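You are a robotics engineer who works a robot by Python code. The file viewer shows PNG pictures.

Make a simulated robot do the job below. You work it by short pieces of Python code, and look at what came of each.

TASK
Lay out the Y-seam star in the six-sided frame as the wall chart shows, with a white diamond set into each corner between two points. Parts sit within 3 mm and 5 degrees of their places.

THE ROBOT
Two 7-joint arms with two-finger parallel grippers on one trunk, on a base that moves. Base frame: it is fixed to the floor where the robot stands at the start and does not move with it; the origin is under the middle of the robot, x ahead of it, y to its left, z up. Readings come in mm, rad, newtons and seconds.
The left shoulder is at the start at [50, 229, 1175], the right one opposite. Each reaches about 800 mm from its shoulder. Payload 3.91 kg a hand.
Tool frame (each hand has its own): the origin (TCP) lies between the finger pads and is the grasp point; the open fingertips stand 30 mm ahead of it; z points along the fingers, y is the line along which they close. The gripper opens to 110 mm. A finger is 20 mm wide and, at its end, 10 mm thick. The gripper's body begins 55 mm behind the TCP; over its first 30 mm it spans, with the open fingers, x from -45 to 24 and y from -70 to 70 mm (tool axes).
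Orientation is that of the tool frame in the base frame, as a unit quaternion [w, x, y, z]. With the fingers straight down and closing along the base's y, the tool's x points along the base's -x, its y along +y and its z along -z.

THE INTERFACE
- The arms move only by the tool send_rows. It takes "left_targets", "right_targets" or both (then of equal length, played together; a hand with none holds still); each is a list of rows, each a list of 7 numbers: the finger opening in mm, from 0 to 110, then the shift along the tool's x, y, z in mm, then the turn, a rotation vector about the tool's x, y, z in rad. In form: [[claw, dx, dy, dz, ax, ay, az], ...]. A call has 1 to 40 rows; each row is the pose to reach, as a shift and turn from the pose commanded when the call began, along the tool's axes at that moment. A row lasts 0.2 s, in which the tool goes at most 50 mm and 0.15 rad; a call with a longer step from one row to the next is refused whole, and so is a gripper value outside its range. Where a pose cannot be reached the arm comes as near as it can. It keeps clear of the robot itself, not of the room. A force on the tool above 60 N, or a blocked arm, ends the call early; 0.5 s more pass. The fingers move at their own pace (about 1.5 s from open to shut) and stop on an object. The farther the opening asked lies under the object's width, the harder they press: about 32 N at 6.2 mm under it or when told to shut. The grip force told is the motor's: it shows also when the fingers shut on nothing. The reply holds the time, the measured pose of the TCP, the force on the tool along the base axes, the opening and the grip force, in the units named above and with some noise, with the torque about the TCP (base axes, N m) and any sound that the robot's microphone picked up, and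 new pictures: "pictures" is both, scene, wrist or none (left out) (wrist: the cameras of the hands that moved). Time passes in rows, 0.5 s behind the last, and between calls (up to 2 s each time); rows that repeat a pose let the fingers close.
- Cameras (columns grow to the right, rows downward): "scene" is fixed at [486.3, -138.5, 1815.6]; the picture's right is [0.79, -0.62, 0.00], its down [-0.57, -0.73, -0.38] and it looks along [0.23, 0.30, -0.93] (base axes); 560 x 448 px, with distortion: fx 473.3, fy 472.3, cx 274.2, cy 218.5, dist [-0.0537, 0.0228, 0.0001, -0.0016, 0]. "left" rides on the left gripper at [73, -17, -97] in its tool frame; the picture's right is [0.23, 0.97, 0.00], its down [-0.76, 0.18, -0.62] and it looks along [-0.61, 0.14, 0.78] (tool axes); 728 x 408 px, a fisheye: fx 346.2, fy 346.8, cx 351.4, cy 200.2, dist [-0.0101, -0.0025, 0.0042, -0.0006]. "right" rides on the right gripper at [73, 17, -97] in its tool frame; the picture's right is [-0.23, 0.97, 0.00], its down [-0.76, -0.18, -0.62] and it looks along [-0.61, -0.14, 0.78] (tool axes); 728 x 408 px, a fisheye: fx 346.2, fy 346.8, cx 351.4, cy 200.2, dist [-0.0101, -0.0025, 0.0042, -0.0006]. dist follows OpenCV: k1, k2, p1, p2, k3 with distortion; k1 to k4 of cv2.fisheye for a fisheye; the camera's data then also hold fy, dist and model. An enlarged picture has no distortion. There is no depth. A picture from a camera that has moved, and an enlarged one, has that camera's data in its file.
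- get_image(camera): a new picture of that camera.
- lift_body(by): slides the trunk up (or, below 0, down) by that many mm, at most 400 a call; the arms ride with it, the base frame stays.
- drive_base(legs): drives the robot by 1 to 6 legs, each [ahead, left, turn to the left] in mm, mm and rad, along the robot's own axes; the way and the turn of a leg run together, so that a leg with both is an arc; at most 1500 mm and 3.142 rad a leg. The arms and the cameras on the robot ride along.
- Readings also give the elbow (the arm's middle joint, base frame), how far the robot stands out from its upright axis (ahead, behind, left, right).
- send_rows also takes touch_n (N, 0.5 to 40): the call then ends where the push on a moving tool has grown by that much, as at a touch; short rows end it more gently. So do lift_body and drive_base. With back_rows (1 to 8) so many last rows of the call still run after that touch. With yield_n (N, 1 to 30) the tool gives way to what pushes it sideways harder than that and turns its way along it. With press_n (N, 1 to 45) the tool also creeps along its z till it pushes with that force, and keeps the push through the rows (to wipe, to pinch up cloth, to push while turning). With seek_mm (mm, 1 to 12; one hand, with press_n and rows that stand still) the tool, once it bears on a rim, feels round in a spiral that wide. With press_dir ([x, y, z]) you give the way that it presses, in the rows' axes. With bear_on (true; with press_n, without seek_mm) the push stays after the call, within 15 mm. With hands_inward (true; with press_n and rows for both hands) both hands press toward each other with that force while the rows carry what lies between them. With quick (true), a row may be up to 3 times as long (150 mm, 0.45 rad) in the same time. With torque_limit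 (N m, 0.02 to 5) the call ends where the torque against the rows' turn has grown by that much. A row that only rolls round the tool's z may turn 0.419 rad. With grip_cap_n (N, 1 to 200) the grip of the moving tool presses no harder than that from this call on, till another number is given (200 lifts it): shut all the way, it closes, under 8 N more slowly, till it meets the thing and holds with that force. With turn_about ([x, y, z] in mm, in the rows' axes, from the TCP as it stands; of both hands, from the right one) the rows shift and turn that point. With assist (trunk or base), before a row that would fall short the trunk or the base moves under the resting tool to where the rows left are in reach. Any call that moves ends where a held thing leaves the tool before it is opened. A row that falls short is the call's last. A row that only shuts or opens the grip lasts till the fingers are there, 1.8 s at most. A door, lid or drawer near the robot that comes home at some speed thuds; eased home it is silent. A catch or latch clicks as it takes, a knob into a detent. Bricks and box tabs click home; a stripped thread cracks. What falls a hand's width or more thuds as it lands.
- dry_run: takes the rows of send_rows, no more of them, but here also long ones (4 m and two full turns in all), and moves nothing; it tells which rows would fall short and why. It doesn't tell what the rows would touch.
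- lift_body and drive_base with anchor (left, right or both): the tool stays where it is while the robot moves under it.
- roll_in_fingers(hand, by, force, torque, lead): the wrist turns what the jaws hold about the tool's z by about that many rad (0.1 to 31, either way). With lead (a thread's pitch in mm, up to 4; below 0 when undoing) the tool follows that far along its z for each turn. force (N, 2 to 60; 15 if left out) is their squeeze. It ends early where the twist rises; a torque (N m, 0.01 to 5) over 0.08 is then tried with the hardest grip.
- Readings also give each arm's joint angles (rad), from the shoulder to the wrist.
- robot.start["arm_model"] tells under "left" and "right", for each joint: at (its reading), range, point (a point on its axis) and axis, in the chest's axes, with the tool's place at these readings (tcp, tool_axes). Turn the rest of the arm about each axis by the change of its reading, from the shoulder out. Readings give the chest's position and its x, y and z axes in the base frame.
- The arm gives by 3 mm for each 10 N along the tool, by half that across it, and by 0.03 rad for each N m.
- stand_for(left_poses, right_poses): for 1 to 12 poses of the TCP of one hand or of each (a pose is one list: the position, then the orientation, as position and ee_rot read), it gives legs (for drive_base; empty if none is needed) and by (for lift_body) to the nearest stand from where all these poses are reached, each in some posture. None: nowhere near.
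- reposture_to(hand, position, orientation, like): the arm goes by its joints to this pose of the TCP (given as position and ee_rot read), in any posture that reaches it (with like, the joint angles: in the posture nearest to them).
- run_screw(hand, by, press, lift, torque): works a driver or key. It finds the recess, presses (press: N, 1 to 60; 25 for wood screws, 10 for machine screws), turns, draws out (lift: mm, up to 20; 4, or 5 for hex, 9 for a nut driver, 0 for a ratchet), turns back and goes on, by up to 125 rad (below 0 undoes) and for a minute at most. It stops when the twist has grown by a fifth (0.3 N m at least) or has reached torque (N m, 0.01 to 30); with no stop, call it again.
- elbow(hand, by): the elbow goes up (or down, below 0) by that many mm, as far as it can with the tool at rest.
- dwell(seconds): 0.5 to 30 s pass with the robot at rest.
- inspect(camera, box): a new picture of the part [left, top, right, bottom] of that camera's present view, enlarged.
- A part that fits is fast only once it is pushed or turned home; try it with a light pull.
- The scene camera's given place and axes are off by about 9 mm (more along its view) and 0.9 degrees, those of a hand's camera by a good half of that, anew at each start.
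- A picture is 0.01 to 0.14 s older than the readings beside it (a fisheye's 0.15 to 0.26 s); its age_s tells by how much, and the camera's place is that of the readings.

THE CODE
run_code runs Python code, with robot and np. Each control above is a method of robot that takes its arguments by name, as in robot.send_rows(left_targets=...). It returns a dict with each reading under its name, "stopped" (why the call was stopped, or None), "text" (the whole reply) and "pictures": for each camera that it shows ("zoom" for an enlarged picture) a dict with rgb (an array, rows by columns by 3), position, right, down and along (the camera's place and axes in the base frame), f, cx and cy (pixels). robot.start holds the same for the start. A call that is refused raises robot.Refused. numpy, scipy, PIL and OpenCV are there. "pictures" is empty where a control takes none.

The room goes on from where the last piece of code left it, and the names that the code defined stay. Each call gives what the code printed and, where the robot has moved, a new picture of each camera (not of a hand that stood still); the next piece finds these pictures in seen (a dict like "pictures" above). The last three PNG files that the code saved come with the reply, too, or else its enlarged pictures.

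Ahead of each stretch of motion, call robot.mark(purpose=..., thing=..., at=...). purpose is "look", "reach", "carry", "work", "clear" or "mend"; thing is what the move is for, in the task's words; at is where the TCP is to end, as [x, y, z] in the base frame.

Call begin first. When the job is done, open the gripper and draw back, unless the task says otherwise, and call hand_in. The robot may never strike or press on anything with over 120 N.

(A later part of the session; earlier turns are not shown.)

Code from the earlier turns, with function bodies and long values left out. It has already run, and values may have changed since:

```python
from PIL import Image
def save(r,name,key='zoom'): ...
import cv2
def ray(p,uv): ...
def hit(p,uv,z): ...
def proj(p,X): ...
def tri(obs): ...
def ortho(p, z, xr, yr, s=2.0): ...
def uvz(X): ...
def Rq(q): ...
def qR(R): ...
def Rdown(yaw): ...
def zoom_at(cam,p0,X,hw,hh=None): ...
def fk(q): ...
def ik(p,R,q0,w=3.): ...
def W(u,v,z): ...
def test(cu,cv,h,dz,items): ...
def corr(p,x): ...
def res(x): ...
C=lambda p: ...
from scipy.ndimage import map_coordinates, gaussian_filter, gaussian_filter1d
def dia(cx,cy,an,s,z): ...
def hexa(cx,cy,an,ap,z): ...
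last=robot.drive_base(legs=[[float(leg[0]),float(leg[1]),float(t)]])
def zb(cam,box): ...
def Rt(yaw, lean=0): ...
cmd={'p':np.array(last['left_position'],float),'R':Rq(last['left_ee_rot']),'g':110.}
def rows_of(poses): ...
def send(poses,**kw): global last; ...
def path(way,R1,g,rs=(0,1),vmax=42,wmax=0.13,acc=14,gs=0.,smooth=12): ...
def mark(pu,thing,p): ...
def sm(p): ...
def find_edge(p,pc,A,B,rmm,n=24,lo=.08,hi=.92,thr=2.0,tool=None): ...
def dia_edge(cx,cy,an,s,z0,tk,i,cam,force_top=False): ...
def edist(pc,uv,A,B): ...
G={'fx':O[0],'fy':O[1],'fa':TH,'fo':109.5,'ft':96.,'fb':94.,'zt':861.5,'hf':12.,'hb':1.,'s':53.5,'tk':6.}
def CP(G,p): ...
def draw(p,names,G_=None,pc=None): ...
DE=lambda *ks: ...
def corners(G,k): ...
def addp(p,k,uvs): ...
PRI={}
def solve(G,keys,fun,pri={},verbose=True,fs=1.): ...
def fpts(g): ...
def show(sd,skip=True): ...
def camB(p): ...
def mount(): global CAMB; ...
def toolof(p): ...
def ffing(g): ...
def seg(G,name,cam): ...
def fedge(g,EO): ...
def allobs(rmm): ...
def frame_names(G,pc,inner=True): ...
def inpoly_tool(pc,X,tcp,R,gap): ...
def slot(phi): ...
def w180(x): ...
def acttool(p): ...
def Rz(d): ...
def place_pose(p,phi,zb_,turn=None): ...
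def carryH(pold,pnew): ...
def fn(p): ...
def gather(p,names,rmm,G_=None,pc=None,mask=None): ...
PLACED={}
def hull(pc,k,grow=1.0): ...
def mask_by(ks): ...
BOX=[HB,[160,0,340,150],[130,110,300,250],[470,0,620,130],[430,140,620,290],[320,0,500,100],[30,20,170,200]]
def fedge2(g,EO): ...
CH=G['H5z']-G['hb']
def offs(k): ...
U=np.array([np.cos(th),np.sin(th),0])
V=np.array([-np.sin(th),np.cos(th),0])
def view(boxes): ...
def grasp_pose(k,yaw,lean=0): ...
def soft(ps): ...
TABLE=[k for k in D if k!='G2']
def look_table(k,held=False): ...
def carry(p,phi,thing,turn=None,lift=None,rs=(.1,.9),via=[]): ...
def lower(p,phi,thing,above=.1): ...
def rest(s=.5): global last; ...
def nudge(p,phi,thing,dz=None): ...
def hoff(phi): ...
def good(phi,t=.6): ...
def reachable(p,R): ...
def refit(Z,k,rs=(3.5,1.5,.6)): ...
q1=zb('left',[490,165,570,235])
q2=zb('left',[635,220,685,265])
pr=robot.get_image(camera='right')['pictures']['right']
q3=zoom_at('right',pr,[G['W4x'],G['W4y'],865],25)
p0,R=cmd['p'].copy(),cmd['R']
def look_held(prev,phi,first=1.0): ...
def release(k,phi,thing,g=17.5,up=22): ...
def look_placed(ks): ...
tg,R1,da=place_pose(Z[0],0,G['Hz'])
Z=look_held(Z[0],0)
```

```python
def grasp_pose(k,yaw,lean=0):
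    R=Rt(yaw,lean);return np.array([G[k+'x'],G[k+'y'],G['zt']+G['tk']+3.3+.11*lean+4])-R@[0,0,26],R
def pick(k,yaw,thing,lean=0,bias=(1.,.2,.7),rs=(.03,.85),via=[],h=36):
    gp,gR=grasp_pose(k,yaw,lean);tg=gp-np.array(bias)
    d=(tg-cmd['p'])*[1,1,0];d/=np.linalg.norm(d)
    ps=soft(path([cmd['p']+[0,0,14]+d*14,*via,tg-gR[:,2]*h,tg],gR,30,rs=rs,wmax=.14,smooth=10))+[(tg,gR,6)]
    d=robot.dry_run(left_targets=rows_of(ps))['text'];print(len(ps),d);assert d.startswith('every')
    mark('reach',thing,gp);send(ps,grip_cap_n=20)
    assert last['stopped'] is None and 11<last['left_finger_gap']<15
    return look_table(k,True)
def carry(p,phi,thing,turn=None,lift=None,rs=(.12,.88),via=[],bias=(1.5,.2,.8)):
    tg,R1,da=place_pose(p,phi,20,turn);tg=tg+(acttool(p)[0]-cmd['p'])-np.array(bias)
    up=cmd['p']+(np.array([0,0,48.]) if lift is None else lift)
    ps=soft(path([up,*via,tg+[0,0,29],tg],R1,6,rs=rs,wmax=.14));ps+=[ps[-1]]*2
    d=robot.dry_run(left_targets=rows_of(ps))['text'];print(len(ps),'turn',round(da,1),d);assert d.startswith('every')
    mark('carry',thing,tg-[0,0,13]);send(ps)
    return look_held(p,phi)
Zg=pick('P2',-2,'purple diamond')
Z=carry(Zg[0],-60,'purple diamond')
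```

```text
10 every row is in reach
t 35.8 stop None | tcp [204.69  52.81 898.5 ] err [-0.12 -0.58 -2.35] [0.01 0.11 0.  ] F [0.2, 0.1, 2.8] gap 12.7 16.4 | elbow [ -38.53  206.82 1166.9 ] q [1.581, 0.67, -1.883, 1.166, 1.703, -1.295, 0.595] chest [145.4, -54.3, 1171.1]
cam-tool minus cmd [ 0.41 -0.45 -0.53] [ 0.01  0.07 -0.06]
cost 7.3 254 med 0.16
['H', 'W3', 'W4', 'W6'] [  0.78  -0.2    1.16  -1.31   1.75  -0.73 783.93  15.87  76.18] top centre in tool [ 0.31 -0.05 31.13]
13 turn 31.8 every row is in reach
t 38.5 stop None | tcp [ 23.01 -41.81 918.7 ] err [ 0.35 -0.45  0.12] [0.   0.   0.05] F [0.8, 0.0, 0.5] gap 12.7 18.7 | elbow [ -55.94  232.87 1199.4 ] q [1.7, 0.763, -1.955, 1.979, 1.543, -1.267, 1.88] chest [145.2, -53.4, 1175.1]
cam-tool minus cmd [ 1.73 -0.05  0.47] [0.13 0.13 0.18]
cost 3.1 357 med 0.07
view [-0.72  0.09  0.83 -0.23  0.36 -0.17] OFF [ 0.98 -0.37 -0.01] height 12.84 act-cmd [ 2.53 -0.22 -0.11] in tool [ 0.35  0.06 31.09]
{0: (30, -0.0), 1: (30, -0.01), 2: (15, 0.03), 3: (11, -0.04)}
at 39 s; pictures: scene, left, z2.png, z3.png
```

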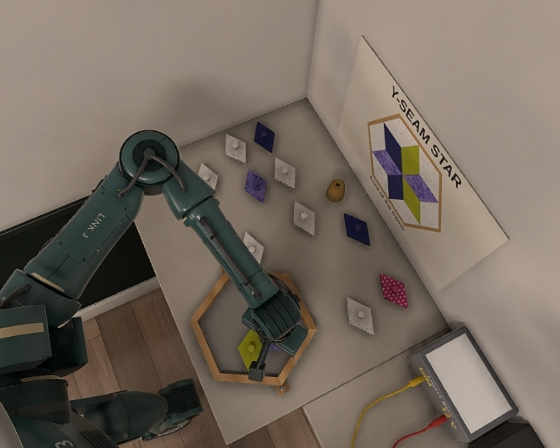

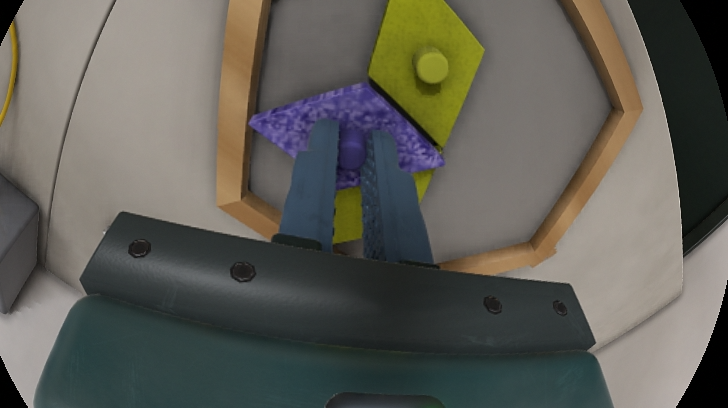

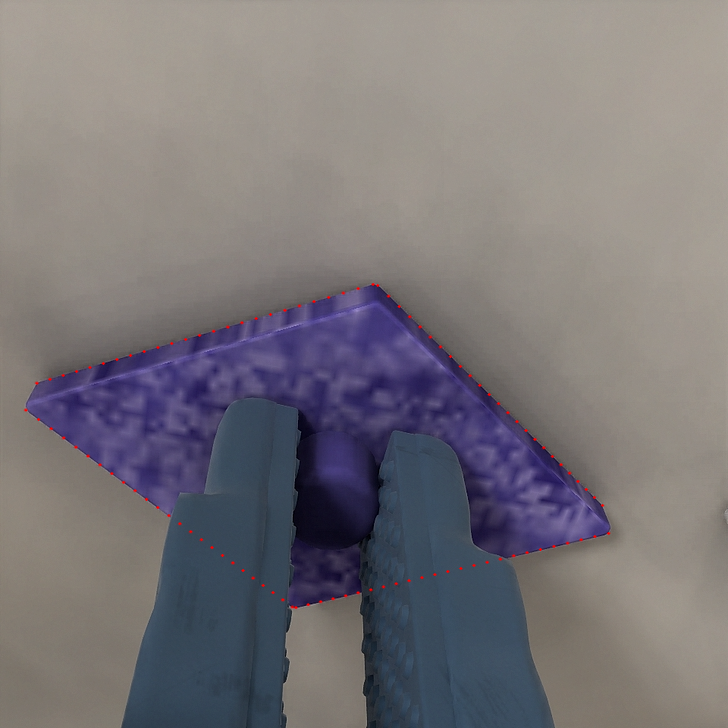

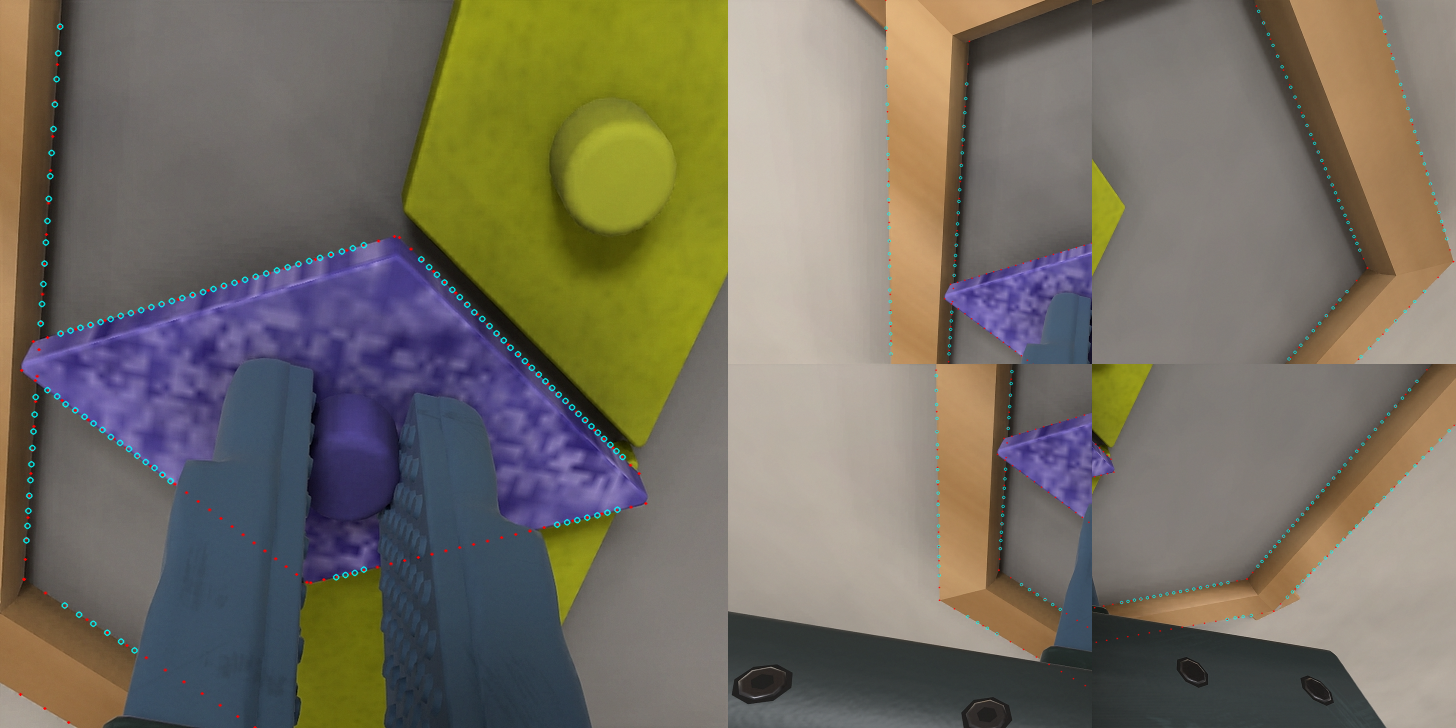

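```python
def lower(p,phi,thing,above=.5,touch=8):
    tg,R1,da=place_pose(p,phi,G['hb']+CH+above);p0=cmd['p'].copy();dz=p0[2]-tg[2];print('step',tg-p0,round(da,2))
    ps=[(np.r_[p0[:2]+l*(tg[:2]-p0[:2]),p0[2]-dz*f],R1,6) for l,f in ((1,.08),(1,.24),(1,.48),(1,.76),(1,.95),(1,1),(1,1),(1,1))]
    mark('carry',thing,tg);send(ps,touch_n=touch)
    return look_held(p,phi)
def finish(p,k,phi,thing):
    d,a_,h=hoff(phi)
    if d>1.6 or h>1.8 or a_>1.5 or last['stopped']: print('NOT RELEASED');return
    fz=last['left_force'][2]
    if d>.55 or a_>.6 or h>.9 or fz>2.5:
        tg,R1,da=place_pose(p,phi,G['hb']+CH+.3)
        if fz>2: tg[2]+=.3*(fz-1)
        print('trim',tg-cmd['p'],round(da,2));mark('carry',thing,tg);send([(tg,R1,6)]*2)
    release(k,phi,thing);return look_placed([k])
Z=lower(Z[0],-60,'purple diamond')
Zp=finish(Z[0],'P2',-60,'purple diamond')
```

```text
step [ -0.98   0.37 -12.34] 0.01
t 40.4 stop None | tcp [ 23.68 -41.57 905.3 ] err [ 2.03 -0.72 -0.94] [0.   0.   0.04] F [0.2, -1.0, -0.1] gap 12.7 18.6 | elbow [ -53.86  231.77 1190.5 ] q [1.674, 0.757, -1.963, 1.97, 1.515, -1.246, 1.887] chest [145.3, -53.5, 1175.1]
cam-tool minus cmd [ 1.82 -0.39  0.67] [0.02 0.09 0.1 ]
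cost 19.9 322 med 0.1
view [-0.62 -0.52  0.79 -0.89  2.54 -0.5 ] OFF [ 0.76 -0.39 -0.59] height -1.17 act-cmd [ 2.06 -0.5  -0.21] in tool [-0.78 -0.43 32.65]
{0: (30, 0.07), 1: (30, -0.06), 2: (15, 0.11), 3: (10, -0.12)}
trim [-0.76  0.38  1.47] 0.59
t 40.9 stop None | tcp [ 21.46 -40.3  906.4 ] err [ 0.89  0.6  -1.31] [-0.02  0.11  0.04] F [-0.5, 0.7, -0.2] gap 12.7 19.2 | elbow [ -51.98  233.5  1193.2 ] q [1.676, 0.761, -1.963, 1.976, 1.515, -1.25, 1.897] chest [145.2, -53.4, 1175.1]
t 43.1 stop None | tcp [ 20.76 -41.78 929.6 ] err [-0.11 -0.7  -0.11] [0.09 0.13 0.04] F [-0.3, 0.3, -0.5] gap 27.5 0.0 | elbow [ -58.43  234.48 1203.9 ] q [1.714, 0.777, -1.932, 2.0, 1.559, -1.293, 1.895] chest [145.2, -53.5, 1175.1]
cam-tool minus cmd [-0.01  0.42  0.05] [0.07 0.17 0.04]
cost 2.5 277 med 0.07
cost 3.4 65 med 0.24
P2 [-0.37  2.37  0.1 ]
at 43 s; pictures: scene, left, z3.png, z4.png
```

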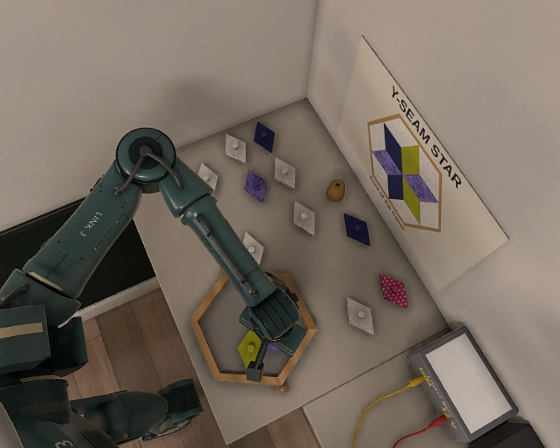

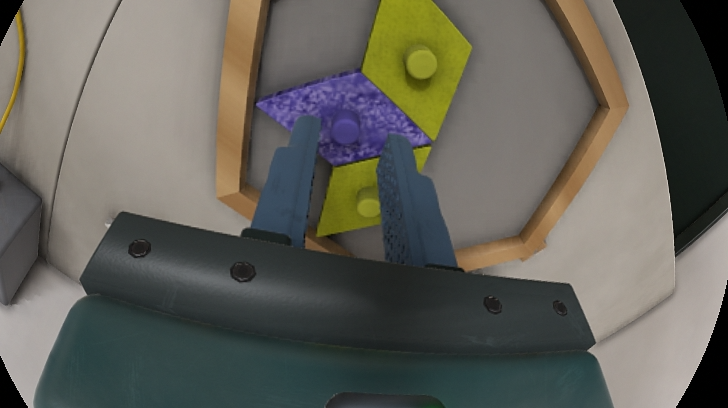

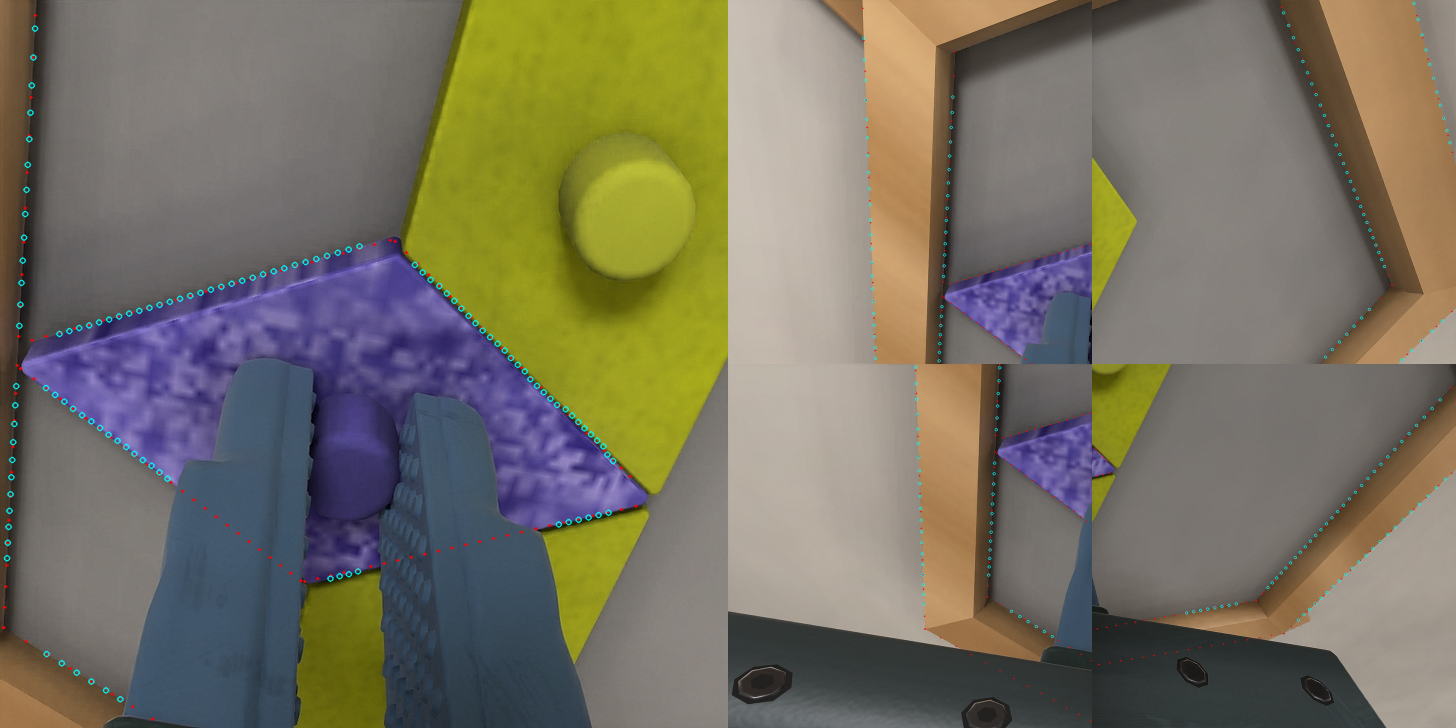

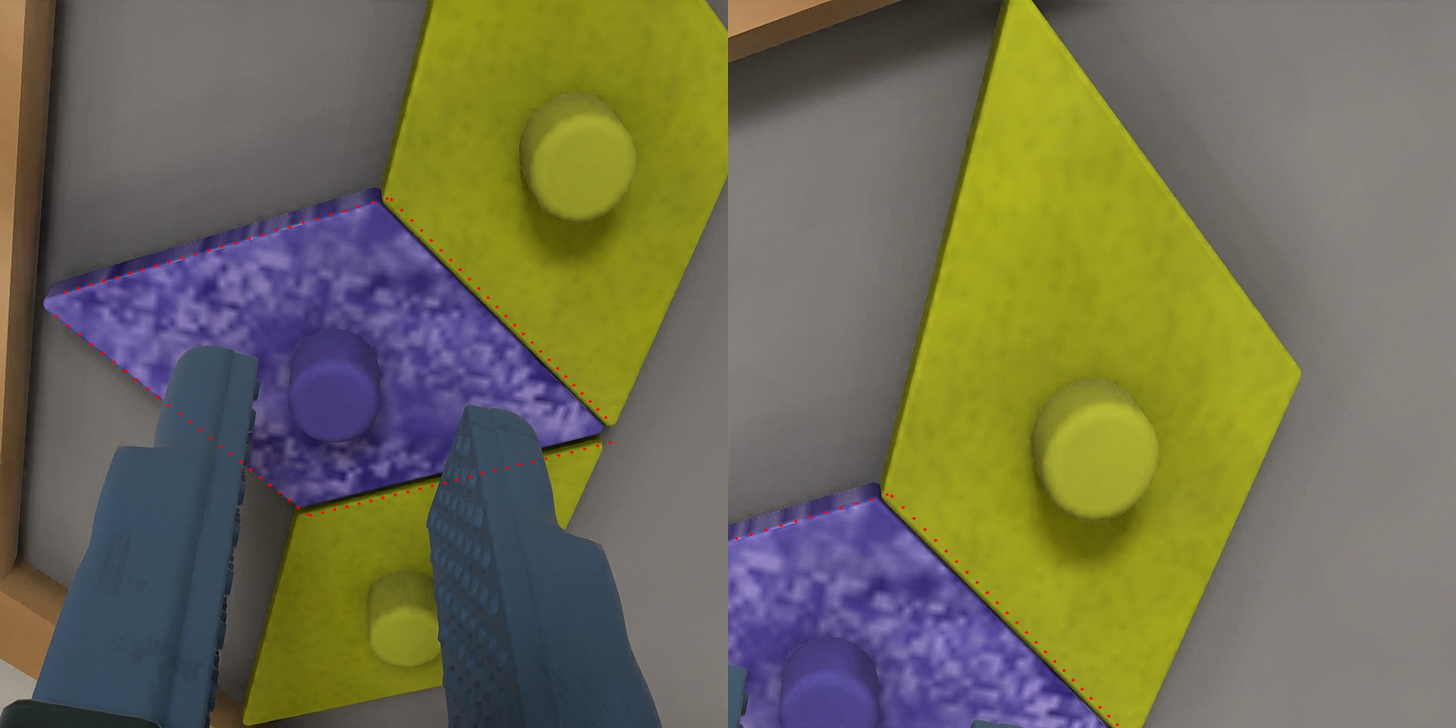

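```python
def free(k):
    Cn=dia(G[k+'x'],G[k+'y'],G[k+'a'],G['s']+12,0)[:,:2];out=[]
    for i in range(4):
        m=(Cn[i]+Cn[(i+1)%4])/2;m=(float(m[0]),float(m[1]))
        if cv2.pointPolygonTest(hexa(G['fx'],G['fy'],G['fa'],G['fb'],0)[:,:2].astype(np.float32),m,False)<0: continue
        if not any(cv2.pointPolygonTest(dia(G[o+'x'],G[o+'y'],G[o+'a'],G['s'],0)[:,:2].astype(np.float32),m,False)>=0 for o in PLACED if o!=k): out.append((k,i))
    return out
def refit(Z,k,rs=(1.8,1.,.5)):
    g=dict(G)
    for rmm in rs:
        EO=[]
        for p in Z[:6]: EO+=gather(p,free(k),rmm,G_=g,mask=mask_by(list(PLACED)+HELD))
        if len({nm[1]%2 for p,nm,uv in EO})<2: print(k,'not measurable');return
        solve(g,[k+c_ for c_ in 'xya'],lambda g:fedge(g,EO),{k+'a':(G[k+'a'],1.5)},verbose=False,fs=3 if rmm>1.5 else 1)
    G.update(g);print(k,offs(k),'n',sum(len(e[2]) for e in EO),'med',np.median(abs(fedge(G,EO))).round(2))
HELD=[]
xy,an=slot(-60);G['P2x'],G['P2y']=xy
for k in PLACED: refit(Zp,k)
Image.fromarray(np.hstack([draw(p,DE(*PLACED)) for p in (Zp[0],Zp[5])])).save('z5.png')
def look_low(prev,phi):
    # the diamond is taken as fixed in the hand; its face in the picture tells if it slipped
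    v,Z=view(BOX);vk=[v+str(j) for j in range(6)];pc0=CP(G,prev)
    top_=dia(G['Hx'],G['Hy'],G['Ha'],G['s']-3,G['zt']+G['Hz']+G['tk']);M=np.zeros((728,728),np.uint8);cv2.fillConvexPoly(M,proj(pc0,top_).astype(np.int32),1)
    for rmm in (3.5,1.4,.7):
        EO=[]
        for p in Z: EO+=gather(p,[n for n in fn(p) if n[0]=='fo']+([('ft',i) for i in range(6)] if rmm<1 else []),rmm)
        solve(G,vk,lambda g:fedge(g,EO),PRI,verbose=rmm<1)
    carryH(prev,Z[0]);xy,an=slot(phi);t_,R_=acttool(Z[0])
    print('LOW OFF',np.array([G['Hx']-xy[0],G['Hy']-xy[1],w180(G['Ha']-an)]),'height',round(G['Hz']-G['hb']-CH,2),'act-cmd',t_+R_@[0,0,35]-cmd['p']-cmd['R']@[0,0,35])
    ims=[]
    for p in (prev,Z[0]):
        im=np.clip(p['rgb']*1.3,0,255).astype(np.uint8).copy();T=dia(G['Hx'],G['Hy'],G['Ha'],G['s']-.8,G['zt']+G['Hz']+G['tk'])
        for i in range(4):
            for u_ in proj(CP(G,Z[0]),T[i]+(T[(i+1)%4]-T[i])*np.linspace(0,1,9)[:,None]): cv2.circle(im,(int(u_[0]*16),int(u_[1]*16)),20,(255,0,0),-1,cv2.LINE_AA,4)
        ims.append(im)
    Image.fromarray(np.hstack(ims)).save('z6.png')
    return Z
def lower(p,phi,thing,above=.5,touch=8):
    tg,R1,da=place_pose(p,phi,G['hb']+CH+above);p0=cmd['p'].copy();dz=p0[2]-tg[2];print('step',tg-p0,round(da,2))
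    ps=[(np.r_[p0[:2]+l*(tg[:2]-p0[:2]),p0[2]-dz*f],R1,6) for l,f in ((1,.08),(1,.24),(1,.48),(1,.76),(1,.95),(1,1),(1,1),(1,1))]
    mark('carry',thing,tg);send(ps,touch_n=touch)
    return look_low(p,phi)
def look_placed(ks):
    v,Z=view(BOX)
    for rmm in (4,1.4,.7):
        EO=[]
        for p in Z: EO+=gather(p,[n for n in fn(p) if n[0]=='fo']+([('ft',i) for i in range(6)] if rmm<1 else []),rmm)
        solve(G,[v+str(j) for j in range(6)],lambda g:fedge(g,EO),PRI,verbose=rmm<1)
    for k in PLACED:
        if k[0]!='W': refit(Z,k)
    Image.fromarray(np.hstack([draw(p,sum([free(k) for k in PLACED],[])) for p in (Z[0],Z[5])])).save('z4.png')
    return Z
for nm,u,v,yaw,lean in (('N1>60',23.7,41,55,14),('N2>180',-47.5,0,55,10),('N2>180',-47.5,0,-80,10),('N2>60',23.7,41,-38,10),('N1>180',-47.5,0,-3,14),('P1>120',-23.7,41,33,0)):
    R=Rt(yaw,lean);print(nm,yaw,[reachable(W(u,v,z)-R@[0,0,26],R)[:150] for z in (882,925)])
```

```text
G2 [ 0.03  0.38 -0.32] n 69 med 0.59
G1 [-0.81  0.41  0.27] n 30 med 0.17
P2 [-0.37  2.37  0.1 ] n 65 med 0.24
N1>60 55 ['every row is in reach', 'every row is in reach']
N2>180 55 ['every row is in reach', 'every row is in reach']
N2>180 -80 ['every row is in reach', 'every row is in reach']
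N2>60 -38 ['every row is in reach', 'every row is in reach']
N1>180 -3 ['every row is in reach', 'every row is in reach']
P1>120 33 ['every row is in reach', 'every row is in reach']
at 43 s; pictures: scene, z5.png
```

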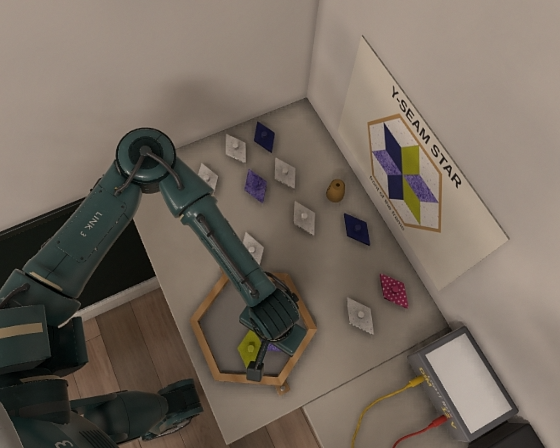

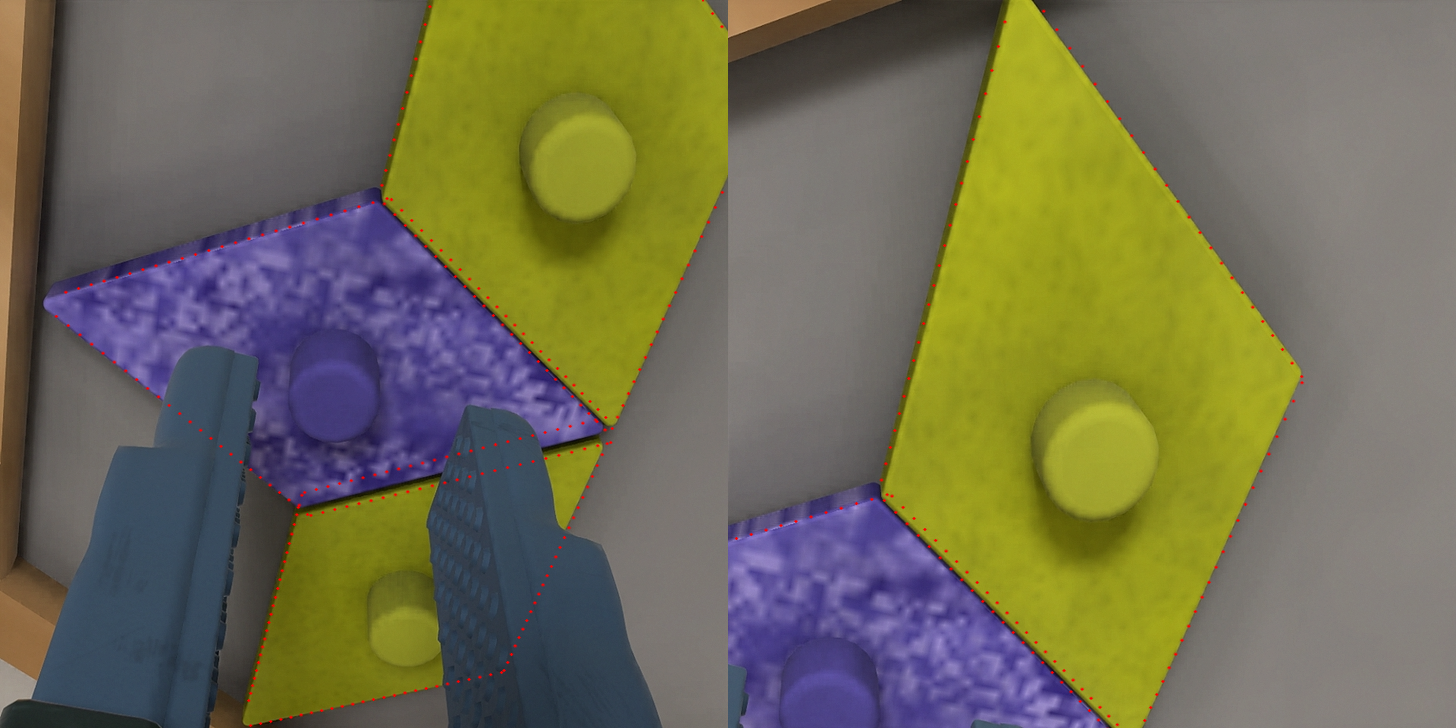

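```python
def chroma(p):
    if '_c' not in p:
        I=p['rgb'].astype(np.float32)+6;q={k:v for k,v in p.items() if not k.startswith('_')};q['rgb']=gaussian_filter(I,(.5,.5,0));q['rgb']=q['rgb']/q['rgb'].sum(2,keepdims=True)*300;p['_c']=q
    return p['_c']
def gather(p,names,rmm,G_=None,pc=None,mask=None,col=False):
    G_=G_ or G;pc=pc or CP(G_,p);out=[]
    tool=(*acttool(p),p['gap']) if p['cam']=='left' else None
    for nm in names:
        A,B=seg(G_,nm,pc['position']);uv=find_edge(chroma(p) if col else p,pc,A,B,rmm,n=30 if nm[0][0] in 'fH' else 16,tool=tool)
        if mask is not None and len(uv): uv=uv[~mask(pc,uv,nm)]
        if len(uv)>=2: out.append((p,nm,uv))
    return out
def refit(Z,k,rs=(2.5,1.2,.6)):
    g=dict(G)
    for rmm in rs:
        EO=[]
        for p in Z[:6]: EO+=gather(p,free(k),rmm,G_=g,mask=mask_by(list(PLACED)+HELD),col=True)
        if len({nm[1]%2 for p,nm,uv in EO})<2: print(k,'not measurable');return
        solve(g,[k+c_ for c_ in 'xya'],lambda g:fedge(g,EO),{k+'a':(G[k+'a'],1.5)},verbose=False,fs=3 if rmm>1.5 else 1)
    G.update(g);print(k,offs(k),'n',sum(len(e[2]) for e in EO),'med',np.median(abs(fedge(G,EO))).round(2))
xy,an=slot(-60);G['P2x'],G['P2y']=xy
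for k in PLACED: refit(Zp,k)
Image.fromarray(np.hstack([draw(p,sum([free(k) for k in PLACED],[])) for p in (Zp[0],Zp[5])])).save('z5.png')
```

```text
G2 [-0.28 -0.05  0.44] n 78 med 0.06
G1 [ 0.03  0.02 -0.11] n 29 med 0.06
P2 [-0.76 -0.07  0.37] n 68 med 0.06
at 43 s; pictures: z5.png
```

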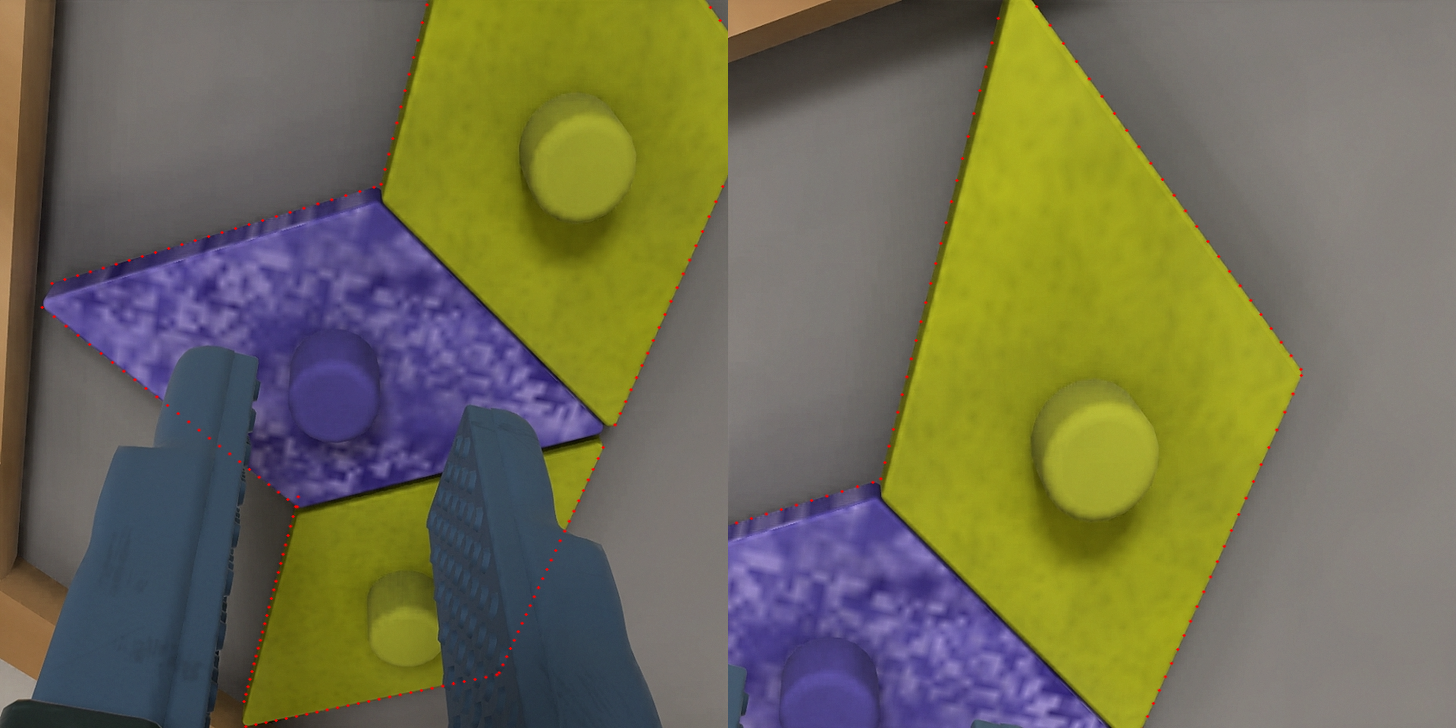

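```python
Zg=pick('N2',5,'navy diamond',lean=10,bias=(.5,-.3,-1.2))
Z=carry(Zg[0],60,'navy diamond',lift=np.array([0,0,48.])-U*8,bias=(2,.3,.3))
```

```text
13 every row is in reach
t 47.0 stop None | tcp [292.12  90.65 903.7 ] err [ 1.24 -1.04  0.25] [0.16 0.1  0.01] F [-0.7, -0.3, -0.3] gap 12.2 17.3 | elbow [ -22.52  165.24 1153.  ] q [1.515, 0.524, -1.824, 0.719, 1.674, -1.196, 0.449] chest [144.6, -52.9, 1172.6]
cam-tool minus cmd [ 2.08 -2.57 -0.6 ] [0.21 0.14 0.02]
cost 9.9 199 med 0.15
['H', 'W4', 'K'] [  2.58   0.52   0.26   2.81  -0.92  -0.62 880.09  34.05  86.25] top centre in tool [ 3.02 -0.11 34.47]
14 turn -38.3 every row is in reach
t 49.9 stop None | tcp [ 20.92  42.4  921.9 ] err [ 1.47  0.1  -0.53] [0.   0.18 0.19] F [-0.3, -0.3, -0.9] gap 12.2 17.1 | elbow [-133.74  319.25 1189.1 ] q [1.742, 1.143, -1.991, 2.175, 1.374, -1.171, 0.641] chest [144.9, -54.0, 1170.1]
cam-tool minus cmd [ 2.45 -1.14  1.01] [-0.01  0.17  0.14]
cost 2.4 313 med 0.07
view [ 0.38 -1.74 -0.22 -0.2   1.76 -0.82] OFF [-0.47 -0.37  0.4 ] height 13.48 act-cmd [ 1.56  0.04 -0.16] in tool [ 3.11 -0.14 34.23]
{0: (30, -0.01), 1: (30, 0.01), 2: (15, -0.02), 3: (11, 0.03)}
at 50 s; pictures: scene, left, z2.png, z3.png
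```

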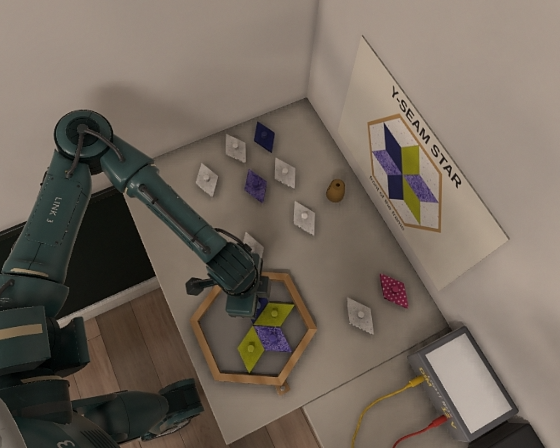

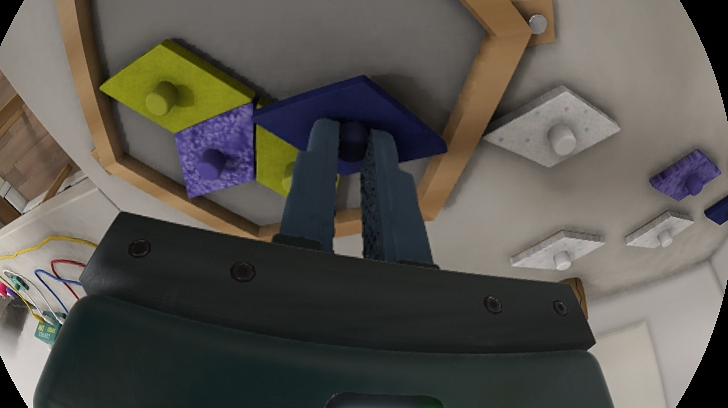

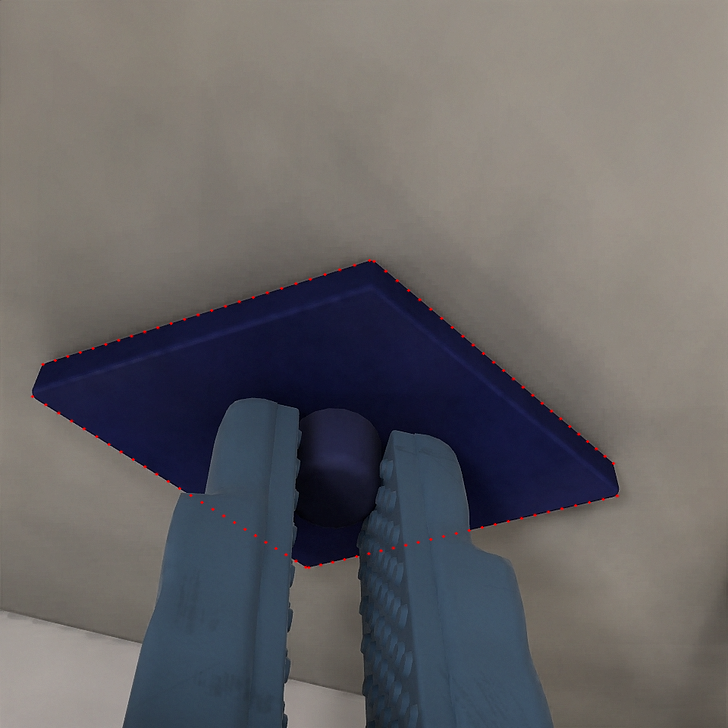

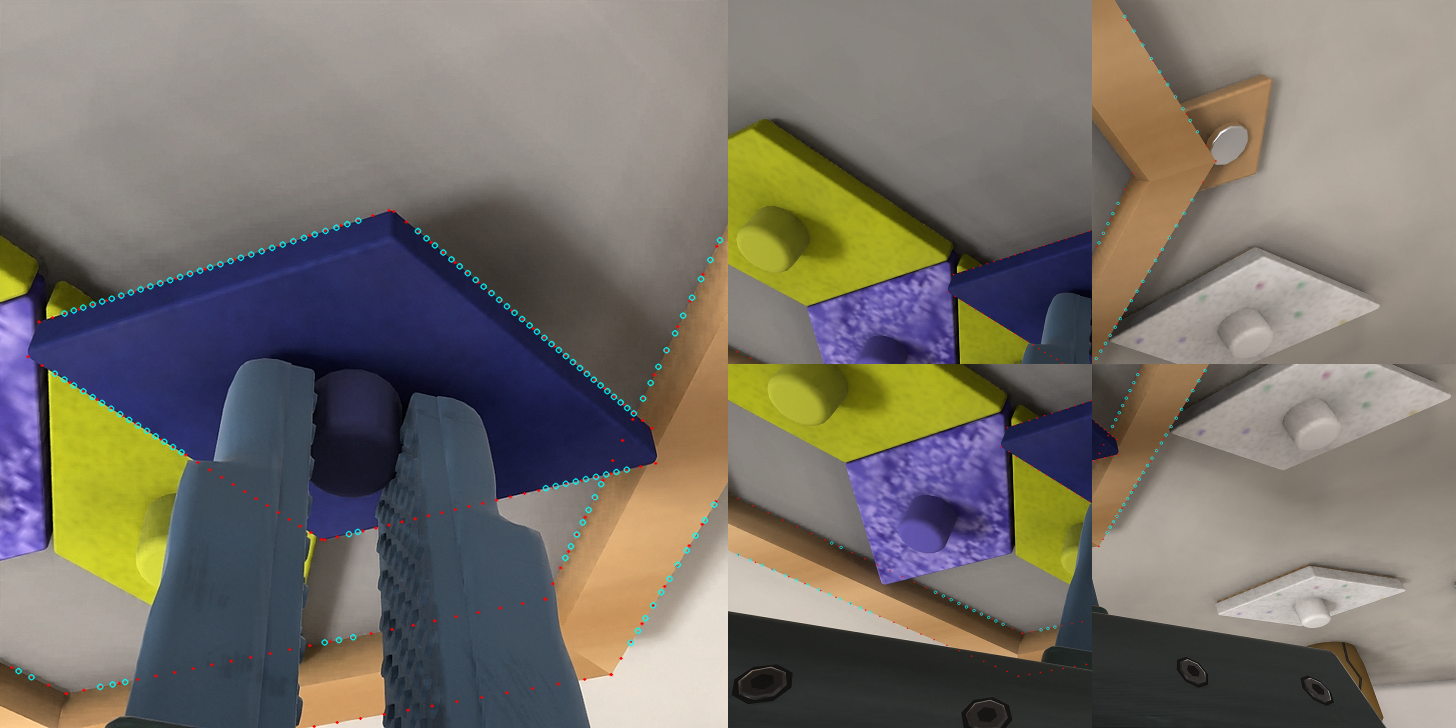

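```python
Z=lower(Z[0],60,'navy diamond',above=.3)
Zp=finish(Z[0],'N2',60,'navy diamond')
```

```text
step [  0.48   0.38 -13.18] -0.4
t 51.7 stop None | tcp [ 19.4  43.3 908.4] err [-0.31  0.92 -0.85] [-0.06  0.19 -0.04] F [-0.3, 0.3, 0.4] gap 12.2 17.6 | elbow [-132.06  321.45 1181.3 ] q [1.71, 1.141, -2.004, 2.166, 1.34, -1.143, 0.635] chest [144.9, -54.0, 1170.1]
cam-tool minus cmd [-0.03  0.86 -0.52] [0.05 0.13 0.14]
cost 4.6 213 med 0.04
LOW OFF [-0.65  1.18 -0.15] height 0.1 act-cmd [ 0.91  1.22 -0.36]
trim [ 0.64 -1.18  0.2 ] 0.15
t 52.2 stop None | tcp [ 19.34  41.65 908.1 ] err [-1.35  0.5  -1.35] [-0.17  0.23 -0.2 ] F [-0.3, 0.5, -1.0] gap 12.2 17.6 | elbow [-132.13  317.96 1183.5 ] q [1.71, 1.138, -2.0, 2.164, 1.344, -1.145, 0.639] chest [145.0, -54.0, 1170.1]
t 53.9 stop None | tcp [ 22.11  41.63 931.8 ] err [ 1.35 -0.1   0.35] [-0.17  0.23 -0.2 ] F [-0.5, -0.9, 0.0] gap 28.1 0.0 | elbow [-137.64  324.15 1191.3 ] q [1.751, 1.15, -1.965, 2.173, 1.4, -1.197, 0.616] chest [144.9, -54.0, 1170.1]
cam-tool minus cmd [2.33 0.78 0.91] [ 0.06  0.25 -0.15]
cost 7.2 283 med 0.05
G2 [-0.17  0.47  0.43] n 37 med 0.04
G1 [ 0.37  0.26 -0.07] n 19 med 0.11
P2 [-0.69  0.32  0.43] n 45 med 0.08
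N2 [-0.12 -0.22 -0.2 ] n 89 med 0.12
at 54 s; pictures: scene, left, z6.png, z4.png
```

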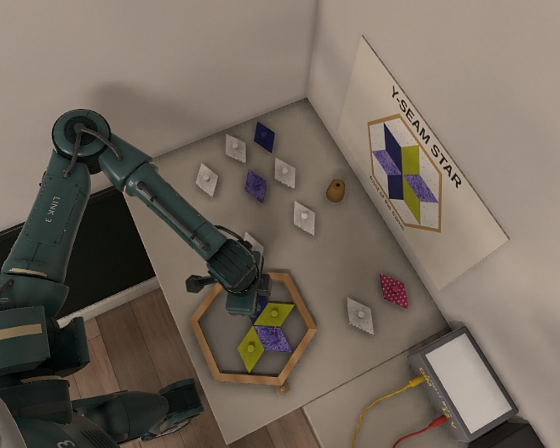

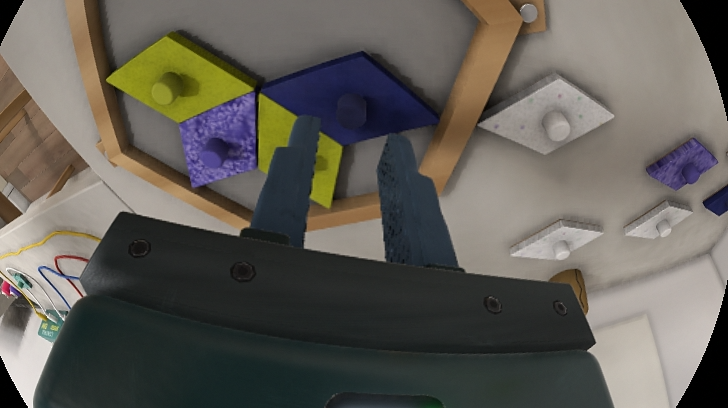

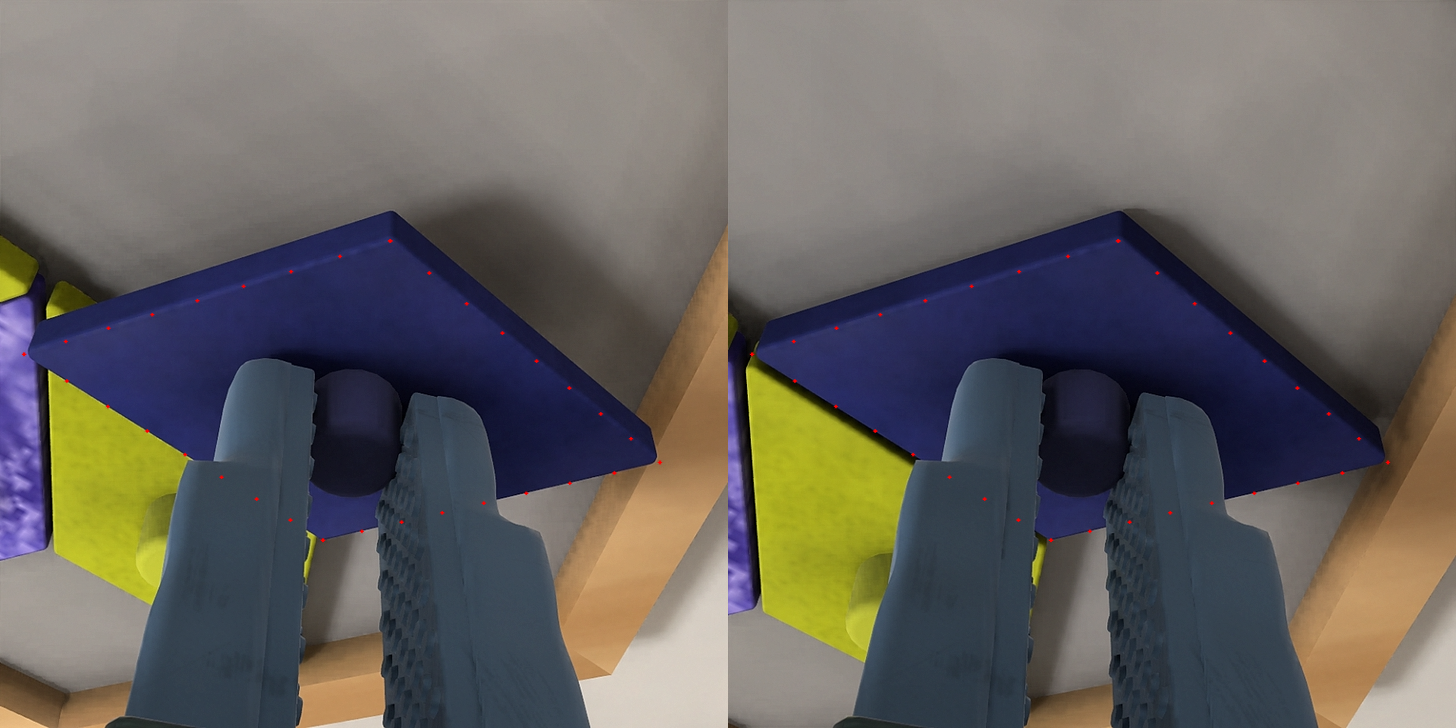

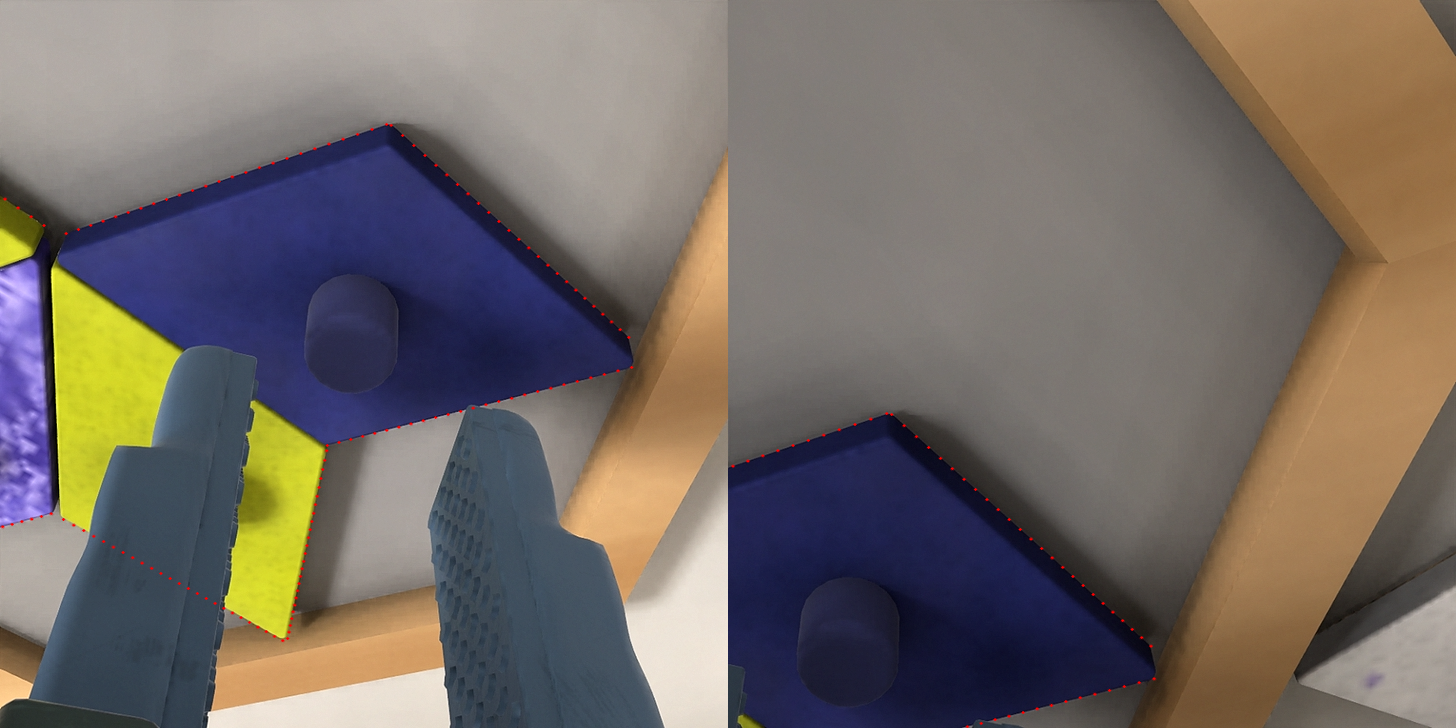

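```python
Zg=pick('N1',85,'navy diamond',lean=13,bias=(0,0,-.8),rs=(0,.88))
Z=carry(Zg[0],180,'navy diamond',turn=-86,lift=np.array([0,0,48.])-V*11,bias=(1.5,.3,0),rs=(.1,.92))
```

```text
21 every row is in reach
t 59.6 stop None | tcp [214.82 390.73 902.1 ] err [ 0.39  1.14 -1.01] [0.08 0.19 0.19] F [0.7, -0.2, 0.3] gap 12.6 17.2 | elbow [ -67.34  248.02 1141.4 ] q [1.471, 0.824, -1.859, 0.412, 1.656, -1.293, 1.26] chest [145.2, -53.4, 1169.6]
cam-tool minus cmd [ 1.47  2.06 -1.75] [0.1  0.12 0.13]
cost 6.1 199 med 0.12
['H', 'W1', 'W2'] [ -0.3    1.17  -0.02   0.78   2.     1.63 865.06 347.28  73.56] top centre in tool [ 5.02  0.   33.7 ]
20 turn -85.6 every row is in reach
t 63.7 stop None | tcp [-50.71  -0.97 922.8 ] err [ 0.78 -0.4   0.59] [0.31 0.38 0.15] F [-0.5, 0.3, -0.6] gap 12.6 17.5 | elbow [ -96.71  290.85 1187.5 ] q [1.719, 0.984, -2.009, 2.442, 1.154, -1.326, 1.669] chest [145.9, -53.3, 1170.0]
cam-tool minus cmd [ 1.11 -0.92  0.9 ] [ 0.2   0.35 -0.  ]
cost 6.3 352 med 0.06
view [ 0.24 -0.22  0.84 -0.62  3.89  0.25] OFF [-0.11 -0.5  -0.18] height 13.99 act-cmd [ 1.48 -0.01  0.17] in tool [ 5.06 -0.02 33.61]
{0: (8, 0.11), 1: (30, -0.01), 2: (30, 0.01), 3: (4, -0.12)}
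at 64 s; pictures: scene, left, z2.png, z3.png
```

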